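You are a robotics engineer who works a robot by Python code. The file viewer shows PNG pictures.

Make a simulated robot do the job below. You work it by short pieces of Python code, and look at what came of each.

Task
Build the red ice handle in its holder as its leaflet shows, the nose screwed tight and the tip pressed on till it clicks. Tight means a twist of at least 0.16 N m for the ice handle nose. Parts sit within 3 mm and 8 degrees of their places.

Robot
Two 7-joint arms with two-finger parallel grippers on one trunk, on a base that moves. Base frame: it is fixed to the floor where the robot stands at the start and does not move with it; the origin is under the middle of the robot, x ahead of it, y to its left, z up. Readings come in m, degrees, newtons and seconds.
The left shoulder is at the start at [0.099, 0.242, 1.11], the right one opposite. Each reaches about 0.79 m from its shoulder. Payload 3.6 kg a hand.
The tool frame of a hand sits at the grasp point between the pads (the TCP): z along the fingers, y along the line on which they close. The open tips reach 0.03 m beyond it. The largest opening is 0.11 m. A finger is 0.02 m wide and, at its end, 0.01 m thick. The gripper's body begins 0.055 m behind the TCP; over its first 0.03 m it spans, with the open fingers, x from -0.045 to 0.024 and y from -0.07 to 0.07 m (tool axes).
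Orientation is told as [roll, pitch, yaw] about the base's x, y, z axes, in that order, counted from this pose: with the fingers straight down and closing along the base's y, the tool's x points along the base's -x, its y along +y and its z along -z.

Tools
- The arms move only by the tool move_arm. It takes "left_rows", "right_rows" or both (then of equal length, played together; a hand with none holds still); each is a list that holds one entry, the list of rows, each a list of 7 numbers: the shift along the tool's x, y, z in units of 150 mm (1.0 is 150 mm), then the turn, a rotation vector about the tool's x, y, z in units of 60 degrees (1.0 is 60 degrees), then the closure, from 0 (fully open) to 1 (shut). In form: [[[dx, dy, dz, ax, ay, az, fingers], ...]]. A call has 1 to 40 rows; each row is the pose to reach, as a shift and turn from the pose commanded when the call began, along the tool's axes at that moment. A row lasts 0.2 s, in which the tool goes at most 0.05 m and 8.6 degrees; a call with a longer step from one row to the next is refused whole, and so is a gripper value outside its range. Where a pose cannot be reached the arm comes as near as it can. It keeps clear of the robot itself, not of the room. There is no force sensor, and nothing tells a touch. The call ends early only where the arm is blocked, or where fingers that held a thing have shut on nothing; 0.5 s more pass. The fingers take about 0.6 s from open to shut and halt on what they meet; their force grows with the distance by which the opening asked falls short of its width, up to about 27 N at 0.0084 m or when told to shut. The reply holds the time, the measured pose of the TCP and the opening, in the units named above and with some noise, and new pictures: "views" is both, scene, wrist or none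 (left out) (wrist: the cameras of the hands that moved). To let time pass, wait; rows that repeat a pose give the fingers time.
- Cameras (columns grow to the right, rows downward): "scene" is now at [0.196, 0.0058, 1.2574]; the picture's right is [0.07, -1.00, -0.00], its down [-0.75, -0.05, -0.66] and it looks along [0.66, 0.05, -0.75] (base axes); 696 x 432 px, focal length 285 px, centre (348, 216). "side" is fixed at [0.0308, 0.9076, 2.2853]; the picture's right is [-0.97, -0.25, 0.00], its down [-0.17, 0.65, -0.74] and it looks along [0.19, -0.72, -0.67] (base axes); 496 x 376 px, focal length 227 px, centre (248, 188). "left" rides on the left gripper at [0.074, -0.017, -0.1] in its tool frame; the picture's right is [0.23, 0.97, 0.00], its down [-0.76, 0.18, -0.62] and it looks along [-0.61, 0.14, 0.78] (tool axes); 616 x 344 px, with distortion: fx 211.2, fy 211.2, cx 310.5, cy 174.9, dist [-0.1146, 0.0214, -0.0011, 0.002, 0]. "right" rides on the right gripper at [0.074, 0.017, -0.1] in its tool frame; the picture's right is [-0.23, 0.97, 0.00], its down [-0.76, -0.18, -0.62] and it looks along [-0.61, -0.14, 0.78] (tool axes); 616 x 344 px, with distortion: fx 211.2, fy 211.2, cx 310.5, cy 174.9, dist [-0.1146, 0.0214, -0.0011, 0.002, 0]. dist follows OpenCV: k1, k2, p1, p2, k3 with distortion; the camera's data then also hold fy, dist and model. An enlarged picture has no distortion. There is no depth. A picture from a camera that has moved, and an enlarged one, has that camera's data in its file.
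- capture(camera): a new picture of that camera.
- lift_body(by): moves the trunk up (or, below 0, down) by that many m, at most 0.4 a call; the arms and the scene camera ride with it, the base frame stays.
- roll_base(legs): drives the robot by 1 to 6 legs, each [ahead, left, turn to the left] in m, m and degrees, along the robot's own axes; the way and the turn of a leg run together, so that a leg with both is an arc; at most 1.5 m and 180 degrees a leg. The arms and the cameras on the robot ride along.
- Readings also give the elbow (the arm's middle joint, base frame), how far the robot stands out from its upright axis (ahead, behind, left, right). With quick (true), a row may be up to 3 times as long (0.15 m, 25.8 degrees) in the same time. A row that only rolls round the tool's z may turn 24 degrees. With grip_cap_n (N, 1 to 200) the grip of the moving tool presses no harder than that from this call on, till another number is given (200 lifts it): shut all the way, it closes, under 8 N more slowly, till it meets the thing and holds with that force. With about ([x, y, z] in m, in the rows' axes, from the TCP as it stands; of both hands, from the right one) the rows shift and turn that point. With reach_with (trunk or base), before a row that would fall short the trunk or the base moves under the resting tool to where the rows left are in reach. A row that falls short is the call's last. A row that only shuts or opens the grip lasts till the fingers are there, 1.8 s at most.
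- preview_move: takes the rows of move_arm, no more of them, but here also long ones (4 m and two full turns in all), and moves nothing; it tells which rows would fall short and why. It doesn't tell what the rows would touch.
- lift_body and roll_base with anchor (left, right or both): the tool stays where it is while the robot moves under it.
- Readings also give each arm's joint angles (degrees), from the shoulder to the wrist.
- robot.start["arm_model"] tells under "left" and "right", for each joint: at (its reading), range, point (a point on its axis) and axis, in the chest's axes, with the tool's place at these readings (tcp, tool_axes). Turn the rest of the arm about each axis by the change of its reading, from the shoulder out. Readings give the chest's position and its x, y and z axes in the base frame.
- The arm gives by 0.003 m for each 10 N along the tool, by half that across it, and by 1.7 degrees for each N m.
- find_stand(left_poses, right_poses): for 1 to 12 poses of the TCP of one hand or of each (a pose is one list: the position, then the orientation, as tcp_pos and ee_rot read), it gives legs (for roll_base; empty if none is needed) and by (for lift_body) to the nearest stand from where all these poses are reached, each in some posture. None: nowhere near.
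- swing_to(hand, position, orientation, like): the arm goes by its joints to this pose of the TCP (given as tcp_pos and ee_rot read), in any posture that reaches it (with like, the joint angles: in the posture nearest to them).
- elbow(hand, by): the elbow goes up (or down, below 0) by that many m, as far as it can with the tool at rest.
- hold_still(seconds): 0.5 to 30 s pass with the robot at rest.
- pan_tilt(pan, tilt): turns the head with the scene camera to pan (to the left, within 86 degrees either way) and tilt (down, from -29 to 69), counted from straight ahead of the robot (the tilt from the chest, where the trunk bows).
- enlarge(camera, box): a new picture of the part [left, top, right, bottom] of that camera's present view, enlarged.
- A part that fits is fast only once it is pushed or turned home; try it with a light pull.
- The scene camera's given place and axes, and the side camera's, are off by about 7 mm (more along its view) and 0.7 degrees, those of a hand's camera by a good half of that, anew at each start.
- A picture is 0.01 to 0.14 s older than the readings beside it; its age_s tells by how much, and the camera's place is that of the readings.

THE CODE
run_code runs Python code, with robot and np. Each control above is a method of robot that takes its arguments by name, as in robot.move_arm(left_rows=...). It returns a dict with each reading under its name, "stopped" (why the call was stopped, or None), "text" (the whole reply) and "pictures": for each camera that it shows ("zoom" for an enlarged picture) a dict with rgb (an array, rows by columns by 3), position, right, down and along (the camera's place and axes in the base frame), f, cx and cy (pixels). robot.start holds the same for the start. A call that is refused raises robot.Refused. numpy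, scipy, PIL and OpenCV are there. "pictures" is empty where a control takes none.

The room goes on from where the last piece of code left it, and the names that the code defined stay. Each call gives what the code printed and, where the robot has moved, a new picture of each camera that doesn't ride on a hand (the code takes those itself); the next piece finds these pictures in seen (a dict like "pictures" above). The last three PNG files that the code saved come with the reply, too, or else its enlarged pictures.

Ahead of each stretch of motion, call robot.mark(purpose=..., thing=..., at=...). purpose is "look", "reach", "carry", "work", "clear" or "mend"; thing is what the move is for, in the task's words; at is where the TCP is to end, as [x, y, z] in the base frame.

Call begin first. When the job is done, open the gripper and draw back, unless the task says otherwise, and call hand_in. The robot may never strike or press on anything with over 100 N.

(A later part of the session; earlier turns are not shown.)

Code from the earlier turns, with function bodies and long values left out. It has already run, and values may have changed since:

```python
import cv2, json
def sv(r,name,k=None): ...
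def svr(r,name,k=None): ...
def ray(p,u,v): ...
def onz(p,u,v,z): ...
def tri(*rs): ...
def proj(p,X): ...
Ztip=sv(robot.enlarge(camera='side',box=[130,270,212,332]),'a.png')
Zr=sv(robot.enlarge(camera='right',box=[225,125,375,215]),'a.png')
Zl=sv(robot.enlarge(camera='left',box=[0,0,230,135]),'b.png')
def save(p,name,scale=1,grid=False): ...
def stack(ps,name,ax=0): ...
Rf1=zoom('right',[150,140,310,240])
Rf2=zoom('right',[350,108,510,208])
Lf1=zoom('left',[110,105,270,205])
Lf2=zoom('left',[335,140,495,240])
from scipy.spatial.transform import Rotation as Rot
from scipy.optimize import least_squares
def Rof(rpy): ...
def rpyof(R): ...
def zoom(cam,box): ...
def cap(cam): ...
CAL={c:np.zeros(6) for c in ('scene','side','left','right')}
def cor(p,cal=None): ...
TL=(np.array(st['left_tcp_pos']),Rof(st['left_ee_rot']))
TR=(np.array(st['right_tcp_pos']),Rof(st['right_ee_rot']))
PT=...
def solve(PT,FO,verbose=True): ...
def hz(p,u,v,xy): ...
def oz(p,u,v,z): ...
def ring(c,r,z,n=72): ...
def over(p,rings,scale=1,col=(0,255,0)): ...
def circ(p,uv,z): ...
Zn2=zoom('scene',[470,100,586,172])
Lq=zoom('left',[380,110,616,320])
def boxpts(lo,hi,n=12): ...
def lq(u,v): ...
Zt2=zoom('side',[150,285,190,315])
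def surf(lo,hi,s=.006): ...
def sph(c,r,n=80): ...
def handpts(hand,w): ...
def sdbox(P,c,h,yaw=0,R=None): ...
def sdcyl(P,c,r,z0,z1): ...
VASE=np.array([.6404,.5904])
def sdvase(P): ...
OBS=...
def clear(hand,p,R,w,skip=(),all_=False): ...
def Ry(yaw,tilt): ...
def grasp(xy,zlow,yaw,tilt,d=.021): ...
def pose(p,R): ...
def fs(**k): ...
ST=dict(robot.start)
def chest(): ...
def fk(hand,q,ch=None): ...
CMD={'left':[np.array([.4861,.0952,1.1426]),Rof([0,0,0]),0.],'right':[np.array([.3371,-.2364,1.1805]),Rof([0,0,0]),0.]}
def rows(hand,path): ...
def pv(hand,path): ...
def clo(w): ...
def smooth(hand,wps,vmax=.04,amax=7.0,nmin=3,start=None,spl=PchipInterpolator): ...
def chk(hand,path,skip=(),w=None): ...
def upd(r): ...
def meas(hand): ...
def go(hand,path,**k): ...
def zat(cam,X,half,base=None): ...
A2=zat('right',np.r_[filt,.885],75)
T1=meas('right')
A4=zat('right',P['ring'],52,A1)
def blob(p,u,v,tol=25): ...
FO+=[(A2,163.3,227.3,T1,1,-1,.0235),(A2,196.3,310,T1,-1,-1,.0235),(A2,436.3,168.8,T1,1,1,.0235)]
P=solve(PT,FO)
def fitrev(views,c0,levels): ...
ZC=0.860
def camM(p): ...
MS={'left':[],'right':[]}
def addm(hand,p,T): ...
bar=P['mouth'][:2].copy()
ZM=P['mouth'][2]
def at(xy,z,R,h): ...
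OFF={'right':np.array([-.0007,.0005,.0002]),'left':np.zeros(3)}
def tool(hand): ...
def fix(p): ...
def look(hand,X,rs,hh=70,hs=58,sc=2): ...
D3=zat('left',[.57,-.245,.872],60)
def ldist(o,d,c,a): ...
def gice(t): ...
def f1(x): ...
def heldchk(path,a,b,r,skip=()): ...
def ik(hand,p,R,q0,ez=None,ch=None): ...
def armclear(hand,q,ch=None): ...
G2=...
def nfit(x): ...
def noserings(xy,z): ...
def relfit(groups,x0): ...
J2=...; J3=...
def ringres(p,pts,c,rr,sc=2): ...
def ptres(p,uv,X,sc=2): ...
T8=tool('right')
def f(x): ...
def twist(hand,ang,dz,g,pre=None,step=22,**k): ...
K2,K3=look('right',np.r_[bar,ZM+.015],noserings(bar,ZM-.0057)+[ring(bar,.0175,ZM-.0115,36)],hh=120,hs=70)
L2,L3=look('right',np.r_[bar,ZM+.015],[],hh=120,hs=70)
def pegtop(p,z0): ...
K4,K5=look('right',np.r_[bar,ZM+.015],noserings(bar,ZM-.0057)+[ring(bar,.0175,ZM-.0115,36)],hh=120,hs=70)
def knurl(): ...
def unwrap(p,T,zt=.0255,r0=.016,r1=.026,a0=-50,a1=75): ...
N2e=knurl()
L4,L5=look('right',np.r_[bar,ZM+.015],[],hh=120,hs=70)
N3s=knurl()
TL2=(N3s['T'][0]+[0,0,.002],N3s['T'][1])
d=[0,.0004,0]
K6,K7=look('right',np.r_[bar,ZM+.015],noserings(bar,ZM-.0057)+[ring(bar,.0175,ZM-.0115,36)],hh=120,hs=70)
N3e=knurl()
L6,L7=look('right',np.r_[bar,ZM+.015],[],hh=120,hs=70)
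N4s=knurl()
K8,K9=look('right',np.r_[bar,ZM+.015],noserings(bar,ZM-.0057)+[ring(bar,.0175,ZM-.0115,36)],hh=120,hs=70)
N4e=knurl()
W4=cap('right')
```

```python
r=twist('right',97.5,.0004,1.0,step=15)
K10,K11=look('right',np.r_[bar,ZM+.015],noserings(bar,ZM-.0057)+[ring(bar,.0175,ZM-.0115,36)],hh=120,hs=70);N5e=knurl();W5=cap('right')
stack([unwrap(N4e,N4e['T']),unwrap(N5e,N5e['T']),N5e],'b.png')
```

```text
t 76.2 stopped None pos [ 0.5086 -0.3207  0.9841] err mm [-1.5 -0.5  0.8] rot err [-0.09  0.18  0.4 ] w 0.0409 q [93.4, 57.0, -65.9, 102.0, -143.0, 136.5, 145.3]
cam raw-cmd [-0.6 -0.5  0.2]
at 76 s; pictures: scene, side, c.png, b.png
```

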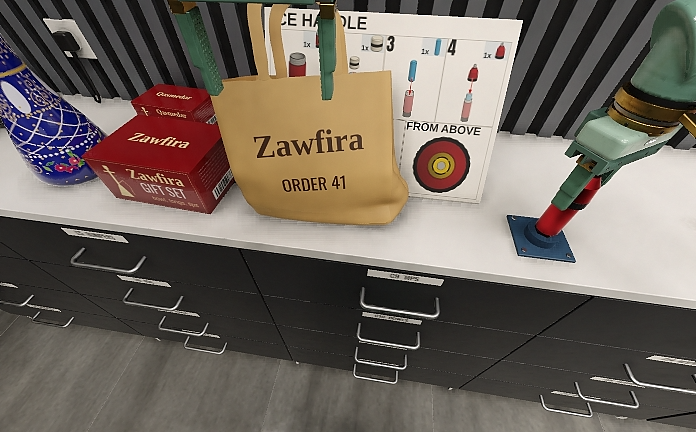

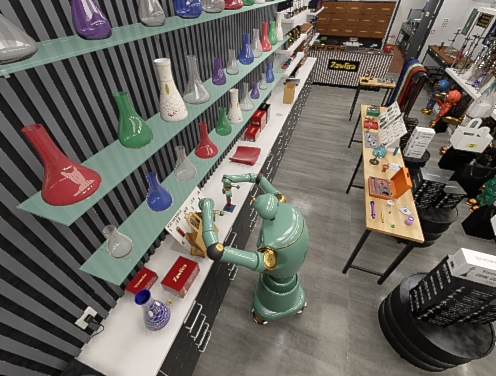

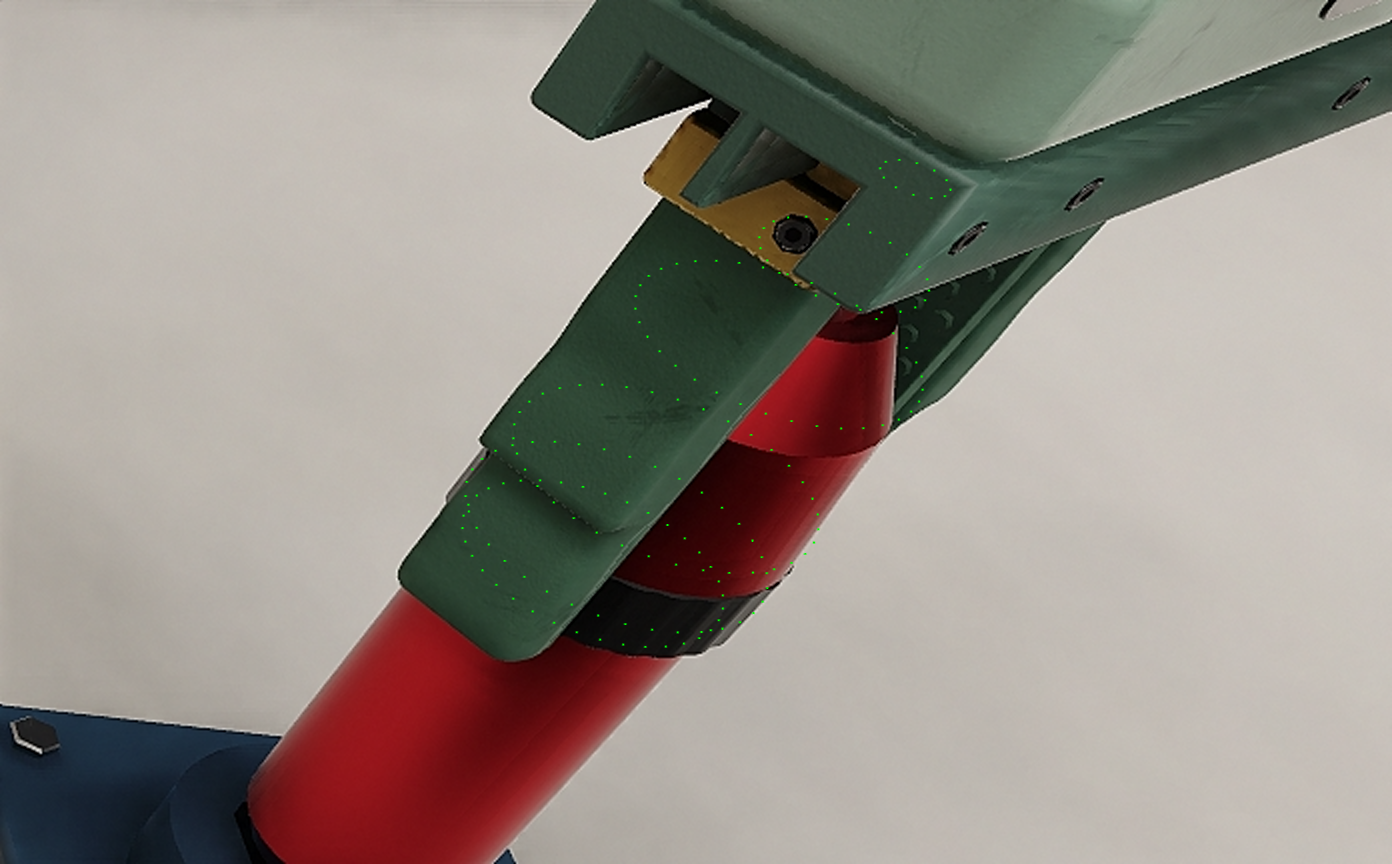

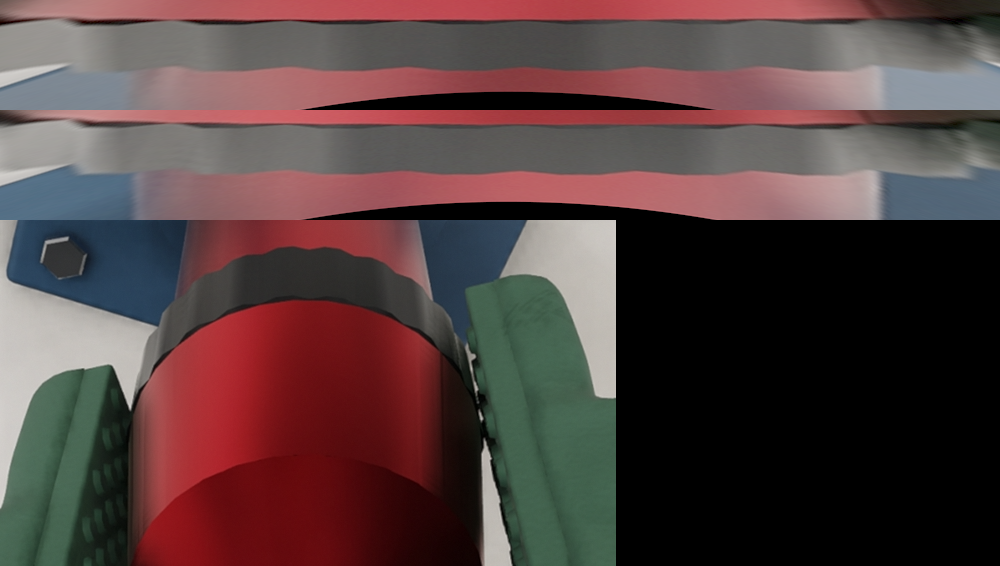

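```python
for nm,q,y in [('s1',[93.6,57.1,-65.4,102.0,-143.4,137.3,139.7],-328),('s2',[93.3,56.9,-65.3,101.9,-143.6,137.4,142.6],-331),('s3',[92.9,57.0,-64.9,102.0,-143.8,137.4,142.7],-331),('open',[117.0,59.0,-97.0,102.0,-119.7,114.8,-74.6],-101),('s4',[104.6,59.2,-80.9,102.4,-130.3,124.5,56.0],-236),('s5',ST['right_joint angles'],-333.5)]:
    p,R,_,_=fk('right',q);print(nm,np.degrees(Rot.from_matrix(R@Ry(y,0).T).as_rotvec()).round(2))
Mm=Rot.from_matrix([m[1] for m in MS['right']]).mean().as_matrix()
for p,y in((W4,-236),(W5,-333.5)): print(np.degrees(Rot.from_matrix(camM(p)@Mm.T@Ry(y,0).T).as_rotvec()).round(2))
def edgez(p,r,z0,az=(150,190)):
    zs=np.arange(z0-.005,z0+.005,.00005);a=np.radians(np.arange(*az,1.));A,Z=np.meshgrid(a,zs)
    uv=proj(cor(p),np.c_[bar[0]+r*np.cos(A.ravel()),bar[1]+r*np.sin(A.ravel()),Z.ravel()]).reshape(*A.shape,2).astype(np.float32)
    v=cv2.remap(p['rgb'][...,0].astype(np.float32),uv[...,0],uv[...,1],cv2.INTER_LINEAR).mean(1)
    from scipy.ndimage import gaussian_filter1d
    g_=gaussian_filter1d(v,4,order=1);return zs[g_.argmax()]
for nm,p in [('start',J3),('s1',K3),('s2',K5),('s3',K7),('s4',K9),('s5',K11)]: print(nm,round(edgez(p,.0174,.994,(165,195)),5))
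stack([W5,zat('left',np.r_[bar,ZM-.01],52)],'a.png',1)
print(ST['robot x, y, heading'],ST['chest axes'])
```

```text
s1 [ 0.04 -0.05 -0.08]
s2 [0.03 0.15 0.01]
s3 [ 0.07  0.06 -0.19]
open [0.01 0.06 0.39]
s4 [ 0.11 -0.2   0.01]
s5 [-0.03  0.15  0.49]
[ 0.16 -0.23  0.07]
[-0.05  0.24  0.36]
start 0.9975
s1 0.99595
s2 0.99395
s3 0.9922
s4 0.9915
s5 0.9914
[0.003, -0.0003, 0.1] [[0.9755, 0.0, -0.2201], [0.0, 1.0, 0.0001], [0.2201, -0.0001, 0.9755]]
at 76 s; pictures: a.png
```

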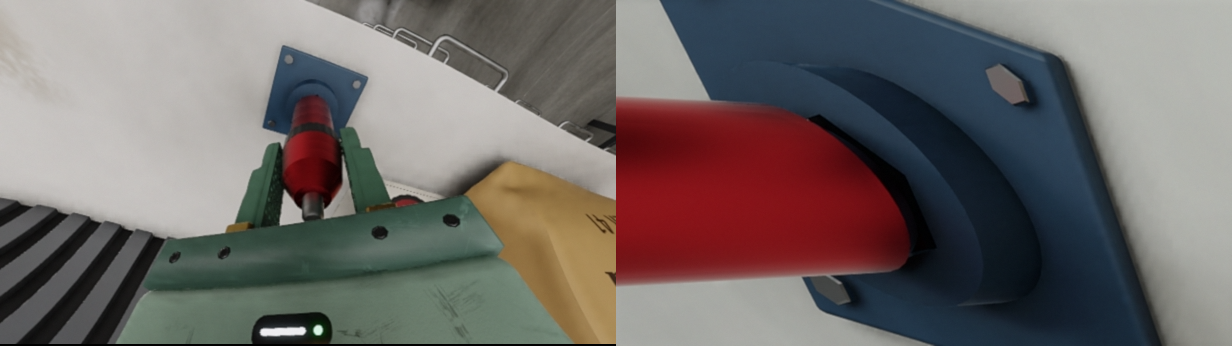

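```python
c0,Rc,_=CMD['right'];w=clo(.062)
rest=c0+Rc[:,0]*.12+[0,-.01,.095]
robot.mark(purpose='clear',thing='ice handle nose',at=[float(x) for x in rest])
r=go('right',[(c0,Rc,w)])
p,R,_,_=fk('right',ST['right_joint angles']);print('free',np.degrees(Rot.from_matrix(R@Rc.T).as_rotvec()).round(2))
W6=cap('right')
ga=cv2.cvtColor(W5['rgb'],cv2.COLOR_RGB2GRAY);gb_=cv2.cvtColor(W6['rgb'],cv2.COLOR_RGB2GRAY)
m=np.zeros_like(ga);m[:120]=255;m[:260,:130]=255;m[85:120,280:340]=0;m[:300,520:]=255
pa=cv2.goodFeaturesToTrack(ga,150,.01,5,mask=m);pb,ok,_=cv2.calcOpticalFlowPyrLK(ga,gb_,pa,None)
q=cor(fix(W5));A_=np.array([ray(q,*u[0])[1] for u in pa[ok[:,0]==1]]);B_=np.array([ray(q,*u[0])[1] for u in pb[ok[:,0]==1]])
s=least_squares(lambda x:(Rot.from_rotvec(x).apply(B_)-A_).ravel()*1000,np.zeros(3),loss='soft_l1');print('spring-back deg',np.degrees(s.x),len(A_))
if -np.degrees(s.x[2])>.38:
    path=smooth('right',[(c0+Rc[:,0]*.025+[0,0,.045],Rc,clo(.085)),(rest,Rc,0.)],vmax=.035)
    t=pv('right',path);print(t)
    if t.startswith('every'): r=go('right',path)
M3=zat('scene',np.r_[bar,.99],70);save(M3,'a.png',2);M4=fix(zat('right',np.r_[bar,.99],70));save(M4,'b.png',1.5)
```

```text
t 76.8 stopped None pos [ 0.5083 -0.3209  0.9846] err mm [-1.8 -0.7  1.3] rot err [-0.04  0.31 -0.1 ] w 0.0616 q [93.4, 57.1, -65.8, 102.0, -143.1, 136.7, 145.7] chest [0.0804, -0.0014, 1.1143]
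free [-0.04  0.17 -0.15]
spring-back deg [ 0.1723  0.1108 -1.1871] 105
every row is in reach
t 78.6 stopped None pos [ 0.4014 -0.3829  1.0784] err mm [-1.3  0.8  0.1] rot err [ 0.04 -0.09 -0.2 ] w 0.1094 q [117.5, 76.9, -75.7, 115.5, -136.5, 151.3, 133.3] chest [0.0783, -0.0009, 1.1151]
at 79 s; pictures: scene, side, a.png, b.png
```

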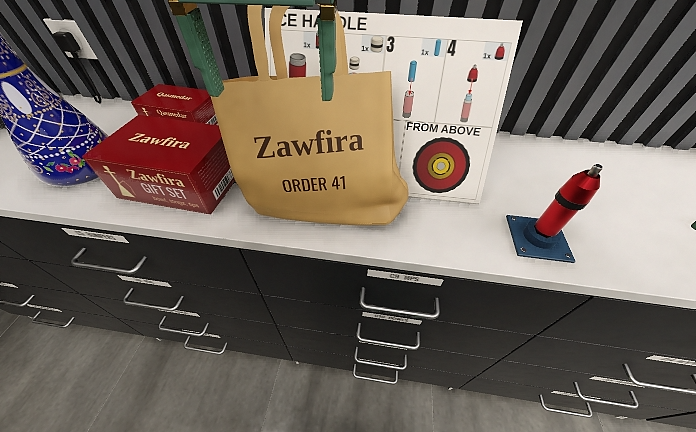

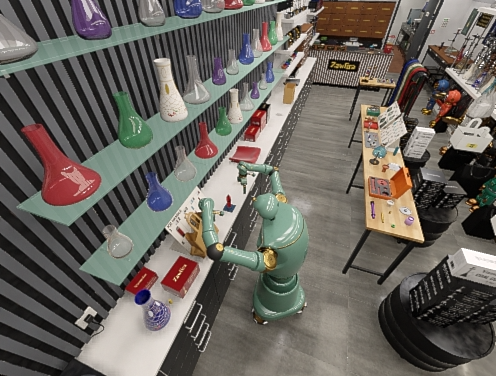

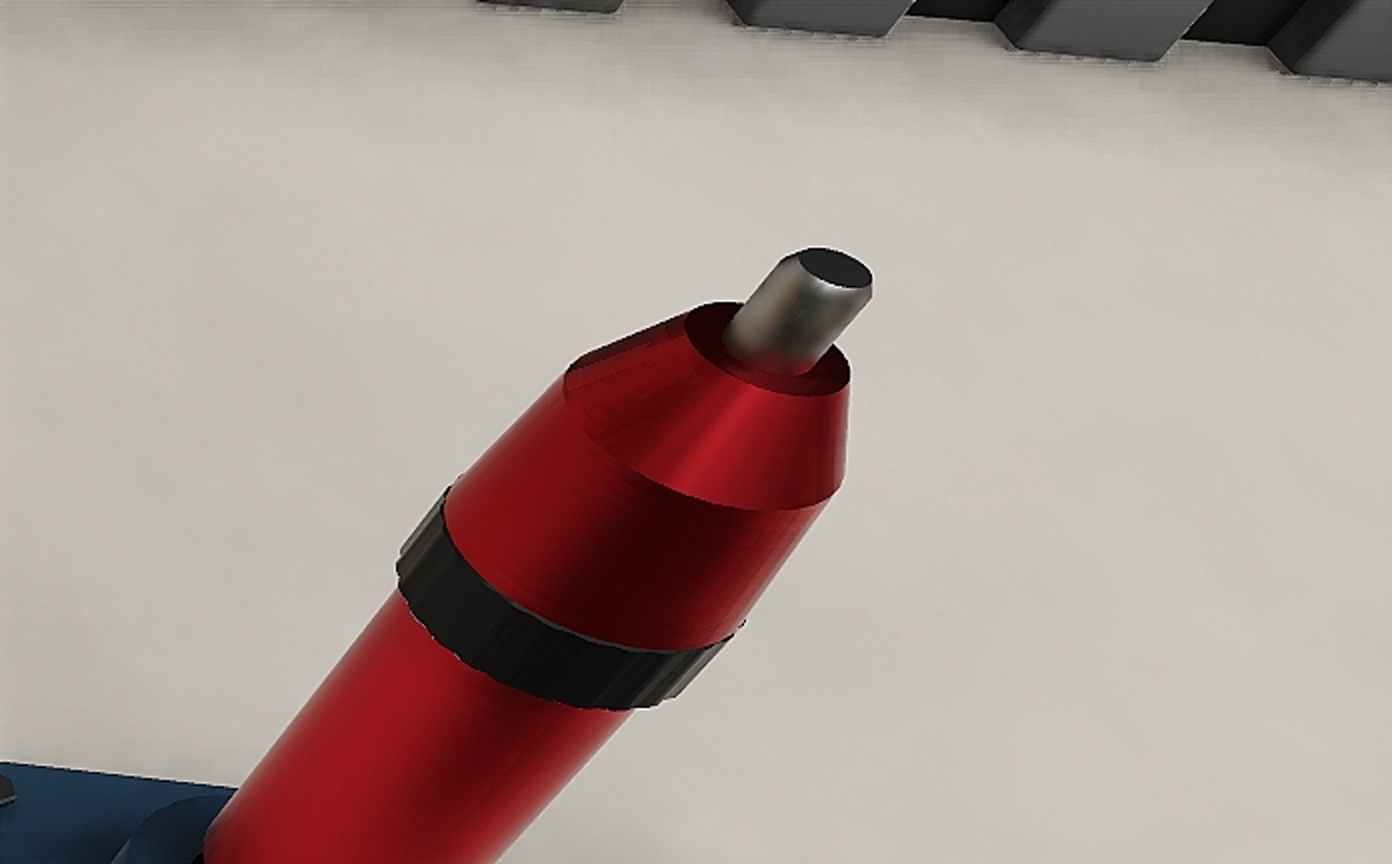

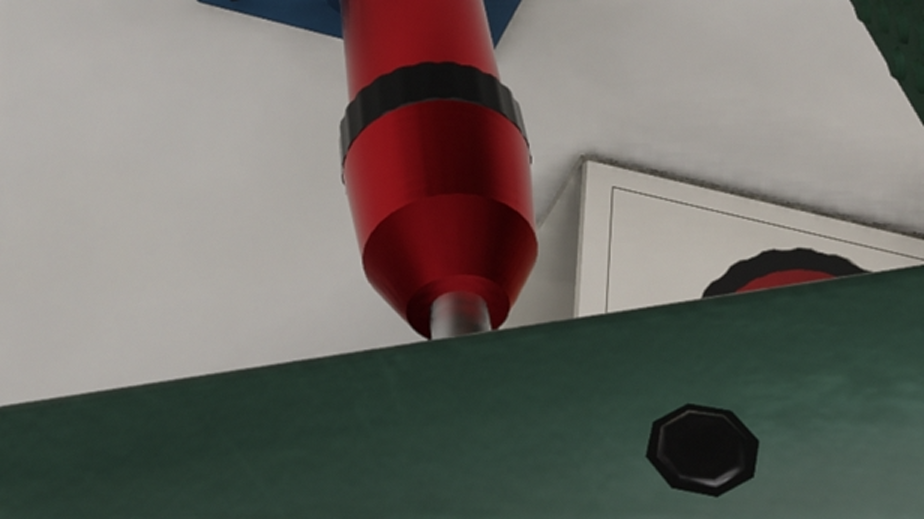

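```python
print('peg top',hz(M3,835/2,268/2,bar))
tipxy=oz(Ztip,249,198,ZC)[:2];print(tipxy,hz(Ztip,240.5,182.5,tipxy))
print(ST['left_tcp_pos'],ST['left_ee_rot'],ST['left_joint angles'],ST['left_elbow'])
Rt=Ry(82,8);g=grasp(tipxy,ZC+.008,82,8,.025);w=clo(.042)
pre=(g[0]+[-.004,-.002,.085],Rt,w);c0=CMD['left'][0]
path=smooth('left',[(np.array([.468,.2,1.125]),Ry(20,2),clo(.08)),(np.array([.5,.37,1.075]),Ry(58,6),w),(pre[0]+[-.03,-.012,.045],Ry(80,8),w),pre],vmax=.035,amax=7)
print([clear('left',p,R,.11*(1-gg))[0] for p,R,gg in path]);print(pv('left',path+[(*g,w)]))
for ez in(1.1,1.15,1.2):
    q,c=ik('left',*g,[105,35,-98,50,140,-90,150],ez);print(q.round(0),round(c,3),armclear('left',q),fk('left',q)[3][5])
```

```text
peg top (np.float64(1.0194530915867623), np.float64(2.4415753232754585e-06))
[0.6105 0.4986] (np.float64(0.8974018601600267), np.float64(0.00033822580402414565))
[0.486, 0.0949, 1.1427] [0.0, 0.0, 0.1] [138.1, 23.9, -98.5, 89.0, 163.0, -119.7, 105.5] [0.3429, 0.3434, 1.28]
[(0.0221, 'fing', 'bag'), (0.0253, 'fing', 'bag'), (0.0273, 'fing', 'bag'), (0.028, 'fing', 'bag'), (0.0261, 'fing', 'bag'), (0.024, 'fing', 'bag'), (0.0443, 'body', 'bag'), (0.0503, 'body', 'bag'), (0.0715, 'body', 'bag'), (0.0817, 'fing', 'box'), (0.0721, 'fing', 'box'), (0.064, 'fing', 'box'), (0.0544, 'fing', 'box'), (0.0423, 'fing', 'box'), (0.0321, 'fing', 'box'), (0.03, 'fing', 'vase'), (0.027, 'fing', 'vase')]
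every row is in reach
[ 100.   51.  -89.   55.  115. -105.  120.] 0.0 ([(0.047, 'fore', 'vase'), (0.081, 'fore', 'box')], array([0.3172, 0.4637, 1.1   ])) [-0.5469 -0.7401  0.3913]
[ 117.   47. -126.   55.  131.  -89.  113.] 0.0 ([(0.047, 'fore', 'vase'), (0.081, 'fore', 'box')], array([0.3242, 0.4533, 1.15  ])) [-0.4482 -0.8072  0.3839]
[ 128.   34. -166.   55.  160.  -70.   96.] 0.0 ([(0.047, 'fore', 'vase'), (0.081, 'fore', 'box')], array([0.3468, 0.4081, 1.2   ])) [-0.2129 -0.9021  0.3753]
at 79 s; pictures: scene, side
```

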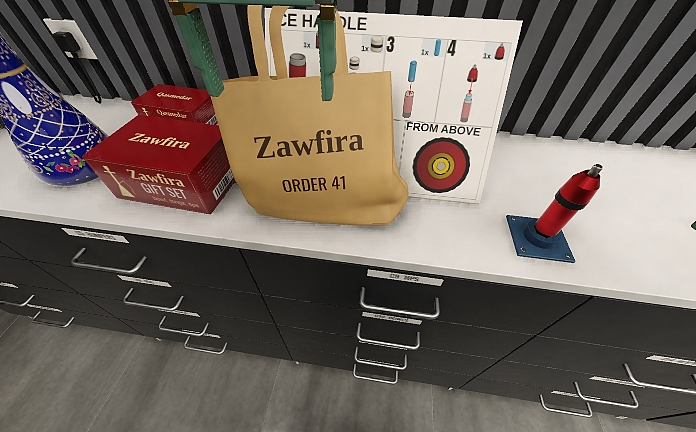

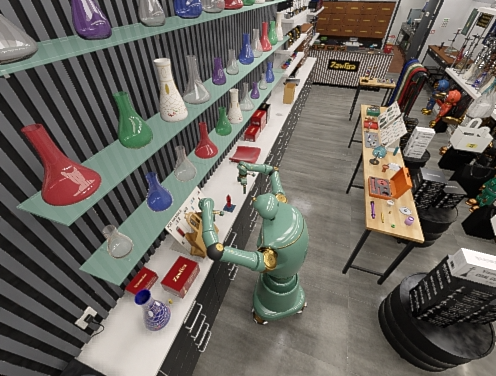

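```python
robot.mark(purpose='reach',thing='yellow tip',at=[float(x) for x in g[0]])
r=go('left',path)
def tiprings(xy,z): return [ring(xy,.01,z,30),ring(xy,.01,z+.018,30),ring(xy,.006,z+.037,20)]
b=cap('left');addm('left',b,meas('left'));O1=fix(b)
Rbx=Rot.from_euler('z',-8.3,degrees=True).as_matrix()
bx=np.array([.6039,.3528,.912])+boxpts([-.0685,-.0995,-.05],[.0685,.0995,.05],25)@Rbx.T
vr=[ring(VASE,r_,z_,60) for r_,z_ in [(.073,.89),(.067,.925),(.059,.96),(.049,.99)]]
save(over(O1,tiprings(tipxy,ZC)+[bx[bx[:,1]>.4]]+vr,2),'a.png')
O2=fix(zat('left',np.r_[tipxy,ZC+.02],55,b));save(over(O2,tiprings(tipxy,ZC)+[bx[bx[:,1]>.4]],2),'b.png')
O3=zoom('side',[125,255,215,323]);T9=tool('left')
O4=zoom('scene',[0,0,260,190])
stack([O3,O4],'c.png',1)
```

```text
t 82.4 stopped None pos [0.6047 0.4931 0.9811] err mm [-1.3 -0.1 -3. ] rot err [ 0.  -0.   0.1] w 0.0413 q [123.0, 49.2, -118.2, 57.0, 132.9, -104.5, 119.4] chest [0.0785, -0.0008, 1.1151]
at 82 s; pictures: scene, side, a.png, b.png, c.png
```

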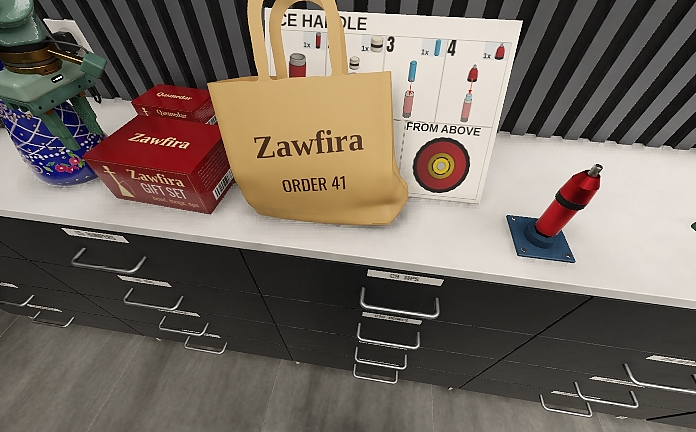

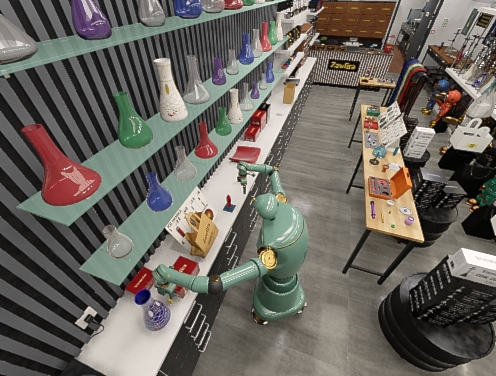

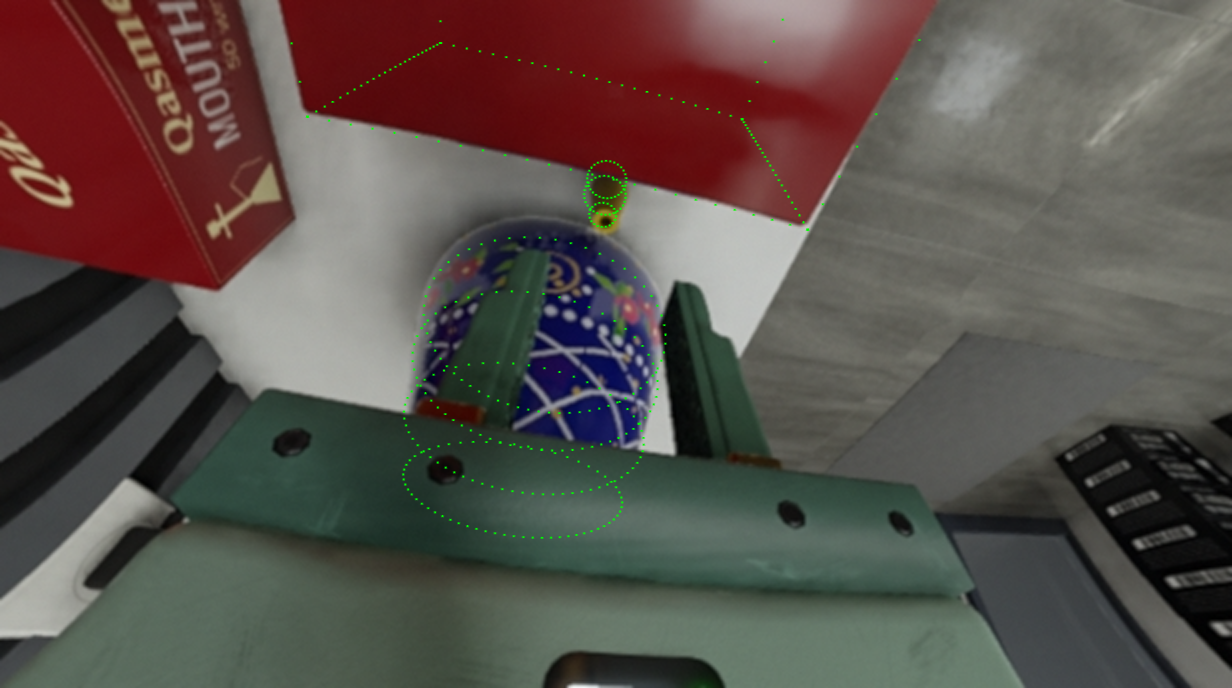

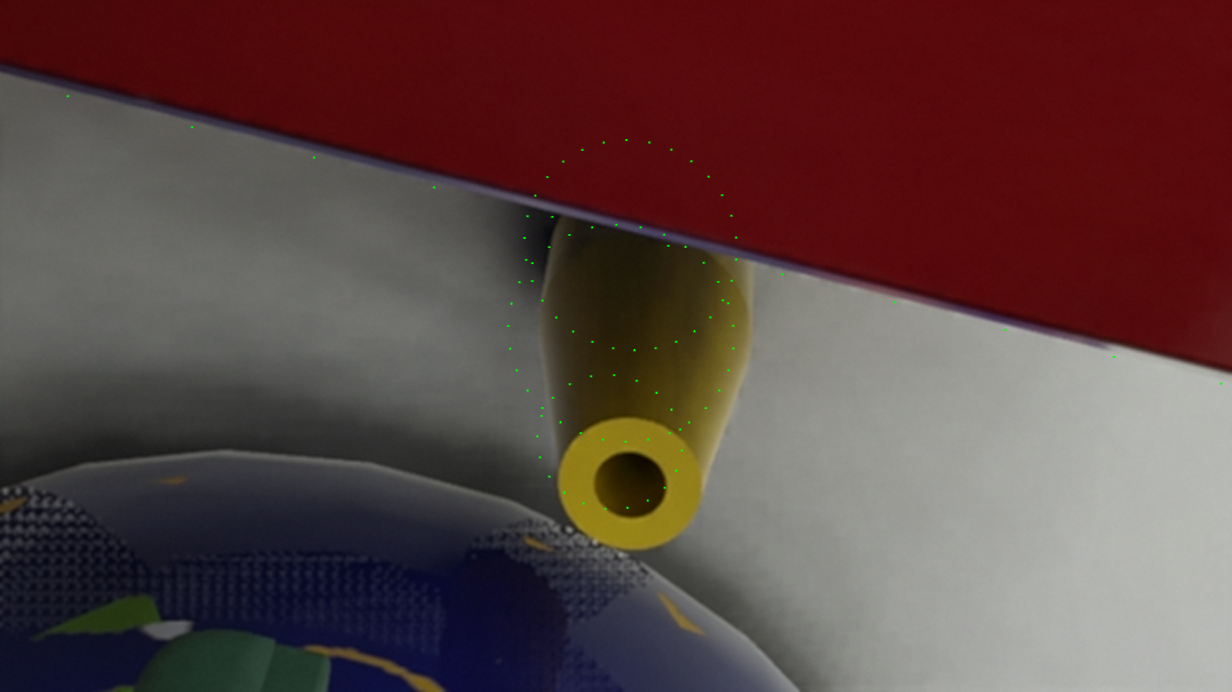

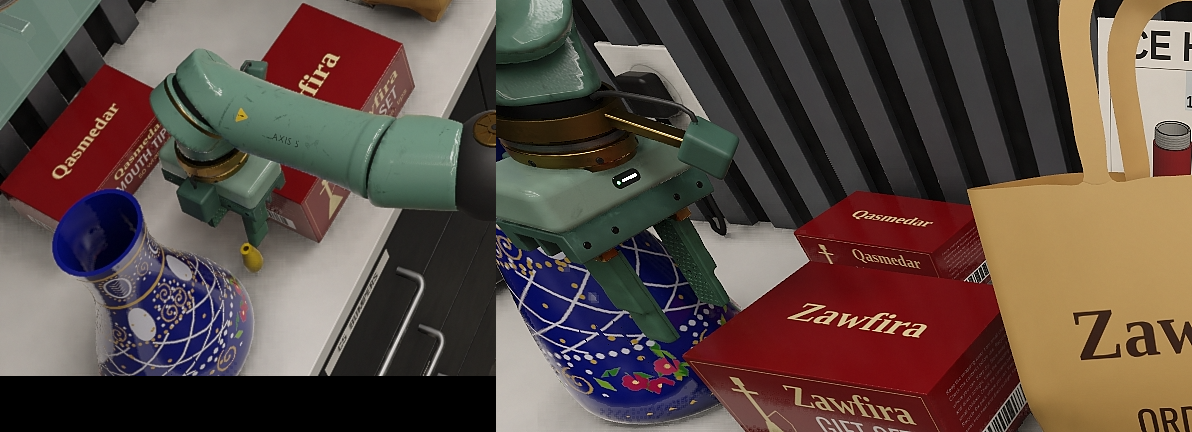

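```python
print('raw-cmd',(O1['raw']-O1['position'])*1000,'fk-cmd',(fk('left',ST['left_joint angles'])[0]-CMD['left'][0])*1000)
OFF['left']=((O1['raw']-O1['position'])+(meas('left')[0]-CMD['left'][0]))/2*.85;print(OFF['left'])
T9=tool('left');b=cap('left')
O2=fix(zat('left',np.r_[tipxy,ZC+.02],55,b));O5=fix(zat('left',P['boxNLtop'],55,b));O6=fix(zat('left',P['boxFLtop'],55,b));O7=zat('scene',T9[0]+T9[1]@[0,0,.02],58);O8=fix(zoom('left',[250,115,370,182]))
stack([O5,O6],'a.png',1);stack([O2,O8],'b.png',1)
fc=np.array([T9[0]+T9[1]@[sx*.0095,sy*(.0207+.0008),.03] for sx in(1,-1) for sy in(1,-1)])
save(over(O7,[fc],2),'c.png');print(proj(cor(O7),fc)*2,proj(cor(O8),fc))
```

```text
raw-cmd [ 0.4607 -0.1382 -2.4278] fk-cmd [-1.3855 -0.0137 -2.6259]
[-0.0004 -0.0001 -0.0023]
[[681.9282 586.688 ]
 [901.7205 425.3739]
 [560.3172 556.093 ]
 [786.2504 396.4837]] [[438.9666 136.0857]
 [119.9969  69.3297]
 [399.2738 248.6095]
 [103.1177 191.965 ]]
at 82 s; pictures: a.png, b.png, c.png
```

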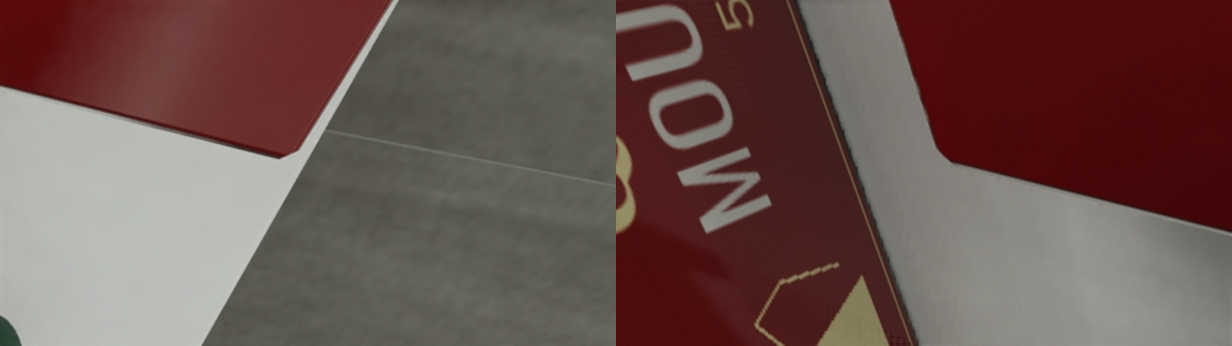

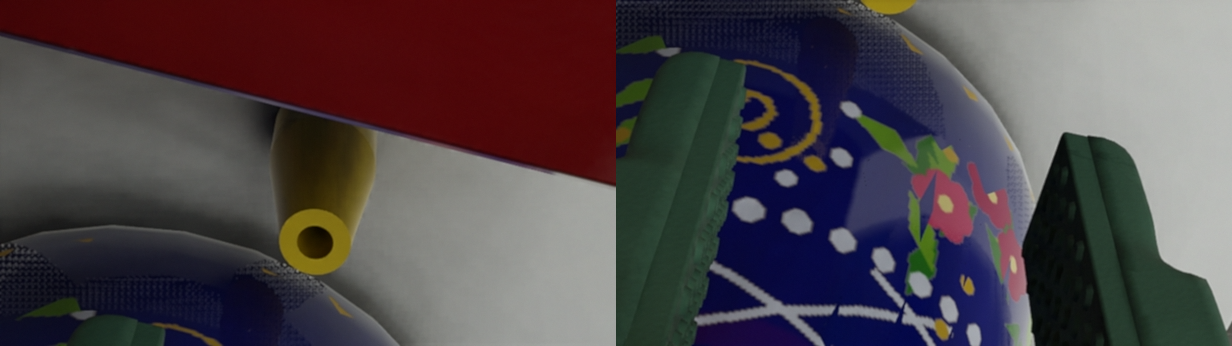

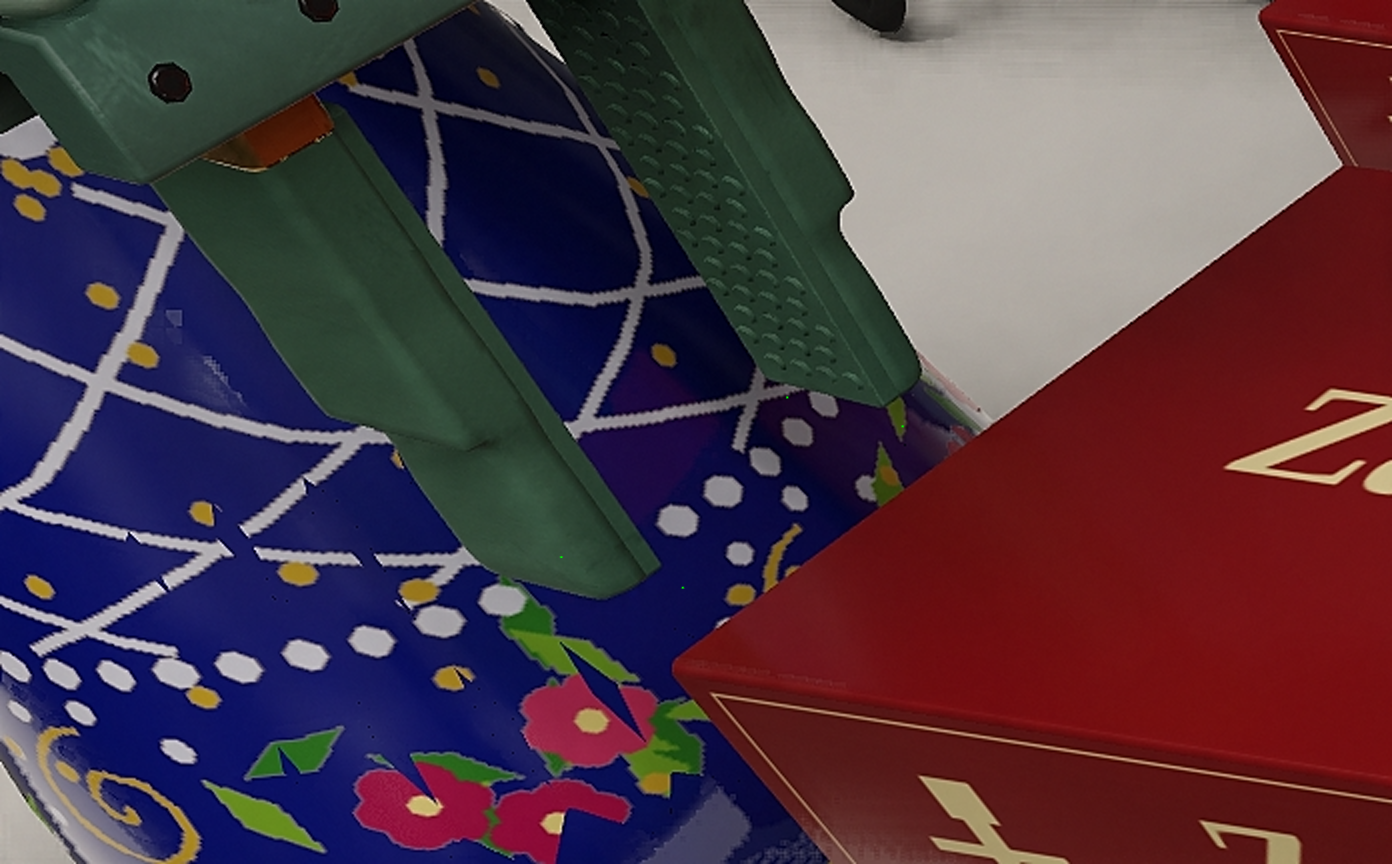

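```python
def setpose(p,T):
    h=p['cam'];t=np.array([.074,.017 if h=='right' else -.017,-.1]);M=Rot.from_matrix([m[1] for m in MS[h]]).mean().as_matrix()
    p['position']=T[0]+T[1]@t;p['right'],p['down'],p['along']=(T[1]@M).T
TL[0][:]=[.4863,.095,1.1418];TL[1][:]=Rof([0,0,.05]);TR[0][:]=[.3371,-.2363,1.1803];TR[1][:]=Rof([0,.05,0])
for p in(Zl,Lf1,Lf2,Lq,D3): setpose(p,TL)
for p in(Zr,Rf1,Rf2): setpose(p,TR)
T1[0][:]=[.4909,-.0942,.9397]
for p in(A2,A4): setpose(p,T1)
FO+=[(O7,661/2,567/2,T9,1,1,.021),(O7,884/2,406/2,T9,1,-1,.021),(O7,766/2,376/2,T9,-1,-1,.021),(O8,1065-616,132,T9,1,1,.021),(O8,746-616,64,T9,1,-1,.021),(O8,1026-616,240,T9,-1,1,.021)]
FO+=[(J3,412/2,555/2,T8,1,1,.0315),(J3,871/2,595/2,T8,1,-1,.0315),(J2,826/2,166/2,T8,1,1,.0315),(J2,385/2,262/2,T8,1,-1,.0315),(J2,428/2,362/2,T8,-1,-1,.0315)]
PT['tip']=[(O2,315,241.7),(Zt2,190+323/6-.42,130+347/6-.42)]
PT['boxNLtop']=[(O7,672/2,665/2),(Ztip,300,133),(O5,292,160)]
PT['boxFLtop']=[(O7,1345/2,164/2),(Ztip,183,78),(O6,942-616,160)]
PT['fl1']=[(O7,592/2,720/2),(O8,947-616,203)]
PT['fl2']=[(O7,424/2,805/2),(O8,1013-616,264)]
PT['peg']=[(Zn2,799/2,252/2),(G2,672/2,655/2)]
CALold={k:v.copy() for k,v in CAL.items()}
P=solve(PT,FO)
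print('vase top',tri(ray(cor(Ztip),153/2,329/2),ray(cor(Lq),*lq(133,48))))
tp=P['tip']
print([np.round(hz(O2,u/2,v/2,tp),4).tolist() for u,v in [(560,218),(548,260),(542,310),(546,370),(553,430),(559,484),(755,270),(751,330),(740,385),(720,440),(701,490)]])
```

```text
scene [ 9.   4.1 -3. ] [-0.23  0.81  0.04] sd [0.5 1.  0.7]
side [ 0.4 -0.4  1.8] [-0.28  0.08  0.04] sd [6.2 6.2 2.9]
left [ 2.8 -0.6  3.2] [0.04 0.58 0.07] sd [0.3 0.7 0.8]
right [-0.4 -2.  -2.7] [-0.22 -0.21  0.23] sd [0.4 0.6 0.8]
g [-0.0005  0.0007 -0.0004] cost 18.48727049835286
boltNL [ 0.4772 -0.2816  0.8686] [1.  1.  1.6]
boltFL [ 0.5466 -0.2877  0.8686] [1.4 1.1 1.7]
boltNR [ 0.471  -0.3514  0.8684] [1.5 1.7 2.2]
mouth [ 0.5079 -0.3192  0.9665] [1.4 1.3 1.6]
icetop [ 0.6232 -0.3096  0.9355] [1.6 1.2 1.5]
filt [ 0.5123 -0.0766  0.8851] [0.6 0.4 0.9]
ring [ 0.6214 -0.1472  0.9251] [1.2 0.5 0.9]
boxNLtop [0.5517 0.4614 0.9595] [0.4 0.5 1. ]
boxNLbot [0.5515 0.4615 0.8616] [0.9 1.  1.5]
boxFLtop [0.688  0.4414 0.9592] [0.7 0.6 1.1]
tip [0.6093 0.4991 0.9016] [0.4 0.7 1.5]
fl1 [0.5948 0.5383 0.9119] [0.4 0.9 1.2]
fl2 [0.5788 0.5581 0.9065] [0.4 0.9 1.2]
peg [ 0.7774 -0.3809  0.9298] [3.3 1.6 1.4]
f right [ 0.21 -0.16]; f right [-0.07 -0.23]; f right [-0.11  0.22]; f right [ 0.03 -0.19]; f left [0.16 0.12]; f left [ 0.28 -0.22]; f left [ 0.16 -0.31]; f left [-0.02 -0.32]; f scene [-0.39 -0.5 ]; f scene [ 0.11 -0.79]; f scene [ 0.45 -0.78]; f scene [0.39 0.72]; f right [ 0.22 -0.08]; f right [0.21 0.2 ]; f right [-0.12  0.01]; f scene [0.05 0.37]; f scene [0.1  0.12]; f scene [0.45 0.22]; f left [0.06 0.07]; f left [-0.33  0.11]; f left [-0.12  0.75]; f scene [-0.52  0.18]; f scene [-0.47  0.01]; f right [-0.05  0.17]; f right [-0.17 -0.04]; f right [-0.09  0.19]; boltNL scene [-0.16 -0.04]; boltNL right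 [-0.17 -0.05]; boltNL left [-0.12 -0.  ]; boltFL scene [-0.13 -0.22]; boltFL right [-0.28 -0.37]; boltFL left [-0.07  0.  ]; boltNR scene [-0.   -0.01]; boltNR right [-0.01 -0.02]; mouth scene [-0.06 -0.08]; mouth right [-0.15  0.1 ]; mouth side [0.75 0.65]; icetop scene [0.24 0.12]; icetop right [0.29 0.15]; icetop left [ 0.05 -0.11]; icetop side [-0.8   0.38]; filt scene [-0.16  0.21]; filt left [-0.33  0.49]; filt side [ 0.21 -1.02]; filt right [0.02 0.02]; ring right [-0.19  0.02]; ring scene [ 0.29 -0.18]; ring right [0.33 0.28]; ring left [ 0.4  -0.41]; boxNLtop scene [-0.21 -0.01]; boxNLtop side [-0.01 -0.08]; boxNLtop left [-0.07 -0.18]; boxNLbot scene [-0.01  0.03]; boxNLbot side [-0.03 -0.03]; boxFLtop scene [-0.19  0.12]; boxFLtop side [-0.23  0.14]; boxFLtop left [-0.06 -0.1 ]; tip left [-0.03  0.01]; tip side [0.06 0.  ]; fl1 scene [0.04 0.01]; fl1 left [0.01 0.04]; fl2 scene [0.16 0.05]; fl2 left [0.05 0.18]; peg scene [ 0.17 -0.13]; peg right [ 0.08 -0.17]; vase top (array([0.6411, 0.5916, 1.1454]), [0.0003203964626222632, 0.00032039646262237723])
[[0.8558, 0.0089], [0.8652, 0.0094], [0.8751, 0.0092], [0.8856, 0.008], [0.8953, 0.0067], [0.9036, 0.0056], [0.8622, 0.0098], [0.8743, 0.0095], [0.8844, 0.0087], [0.8939, 0.0072], [0.902, 0.0058]]
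at 82 s; pictures: none, as the robot has not moved
```

```python
tipxy=tp[:2].copy();VASE[:]=[.641,.5912];ZT=.861
cn,cf=P['boxNLtop'][:2],P['boxFLtop'][:2];e=(cf-cn)/np.linalg.norm(cf-cn);n_=np.array([e[1],-e[0]]);bc=np.r_[(cn+cf)/2+n_*.0995,.911];by=np.degrees(np.arctan2(e[1],e[0]))
OBS['box']=lambda P_:sdbox(P_,bc,np.array([.069,.0995,.05]),by)
hp0=handpts
def handpts(hand,w):
    d=hp0(hand,w);d['bump']=surf([-.045,-.024,-.1],[-.024,.024,-.056]);return d
res=[]
for yaw in(80,81.6,83):
  for tilt in(6,7,8,9,10,11):
    for dx in(0,.001,.002):
        p,R=grasp(tipxy,ZT+.006,yaw,tilt,.025);p=p+R[:,0]*dx;c=clear('left',p,R,.038,skip=[('fing','counter')]);res.append((c[0][0],yaw,tilt,dx,c))
res.sort(reverse=True)
for r_ in res[:6]:print(r_)
TK=(np.array([.5094,-.3197,.9839]),Ry(-236,0))
save(over(K9,[TK[0]+boxpts([-.045,-.024,-.1],[-.024,.024,-.056],20)@TK[1].T],1.5),'a.png')
```

```text
(0.0061, 81.6, 9, 0.001, [(0.0061, 'bump', 'vase'), (0.0064, 'body', 'box'), (0.0135, 'cam', 'box')])
(0.0058, 81.6, 10, 0, [(0.0058, 'body', 'box'), (0.0069, 'bump', 'vase'), (0.012, 'cam', 'box')])
(0.0057, 80, 9, 0, [(0.0057, 'bump', 'vase'), (0.0058, 'body', 'box'), (0.0137, 'cam', 'box')])
(0.0054, 81.6, 9, 0.002, [(0.0054, 'body', 'box'), (0.007, 'bump', 'vase'), (0.0134, 'cam', 'box')])
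(0.0054, 80, 8, 0.002, [(0.0054, 'body', 'box'), (0.0059, 'bump', 'vase'), (0.015, 'cam', 'box')])
(0.0053, 81.6, 8, 0.002, [(0.0053, 'bump', 'vase'), (0.007, 'body', 'box'), (0.015, 'cam', 'box')])
at 82 s; pictures: a.png
```

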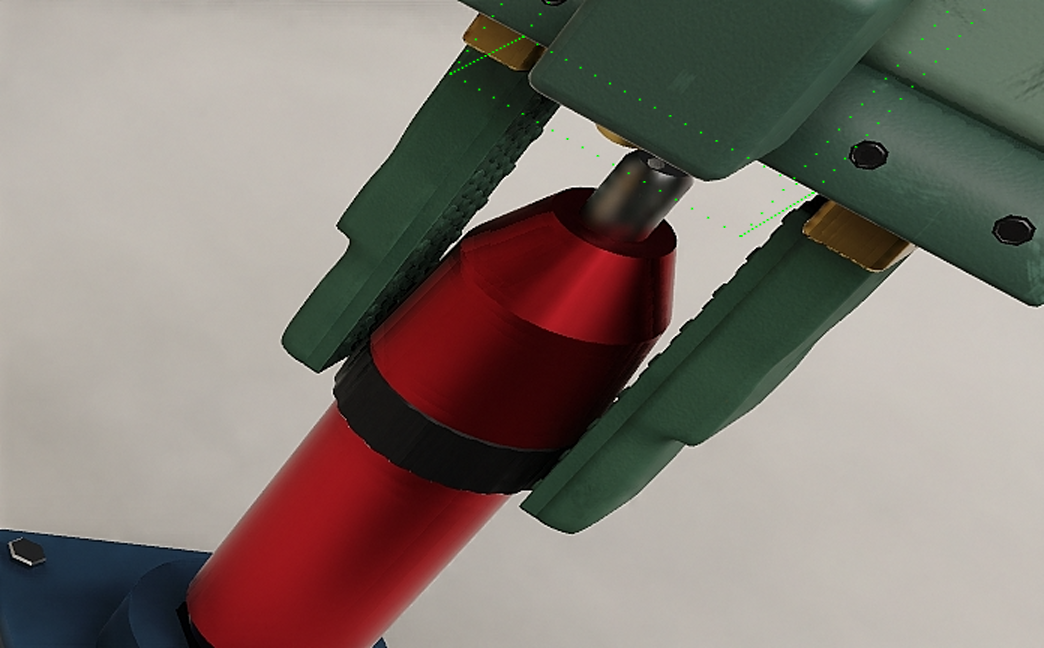

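```python
def handpts(hand,w):
    d=hp0(hand,w);d['bump']=surf([-.045,-.018,-.1],[-.024,.018,-.063]);return d
g=grasp(tipxy,ZT+.006,81.6,8,.025);Rt=g[1];w=clo(.04)
tg=(g[0]-OFF['left'],Rt,CMD['left'][2])
path=smooth('left',[tg],vmax=.022)
c=[clear('left',p+OFF['left'],R,.042,skip=[('fing','counter')])[:2] for p,R,gg in path];print(c[-3:]);t=pv('left',path);print(t)
if min(a[0][0] for a in c)>.005 and t.startswith('every'):
    r=go('left',path+[(tg[0],Rt,1.0)],grip_cap_n=200)
    def tiprings(xy,z): return [ring(xy,.0094,z,30),ring(xy,.0094,z+.015,30),ring(xy,.006,z+.04,20)]
    Q2,Q3=look('left',np.r_[tipxy,ZT+.03],tiprings(tipxy,ZT),hh=80,hs=100,sc=1.5)
    save(zoom('side',[130,265,212,327]),'a.png',2)
```

```text
[[(0.0124, 'body', 'box'), (0.0131, 'fing', 'vase')], [(0.0084, 'bump', 'vase'), (0.0096, 'body', 'box')], [(0.0067, 'bump', 'vase'), (0.009, 'body', 'box')]]
every row is in reach
t 85.1 stopped None pos [0.6094 0.4961 0.8973] err mm [ 0.2  0.4 -3.1] rot err [-0.28  0.14 -0.09] w 0.0178 q [112.8, 49.4, -116.6, 56.4, 126.0, -93.0, 114.7] chest [0.0785, -0.0007, 1.115]
cam raw-cmd [1.  0.2 1.8]
at 85 s; pictures: scene, side, b.png, c.png, a.png
```

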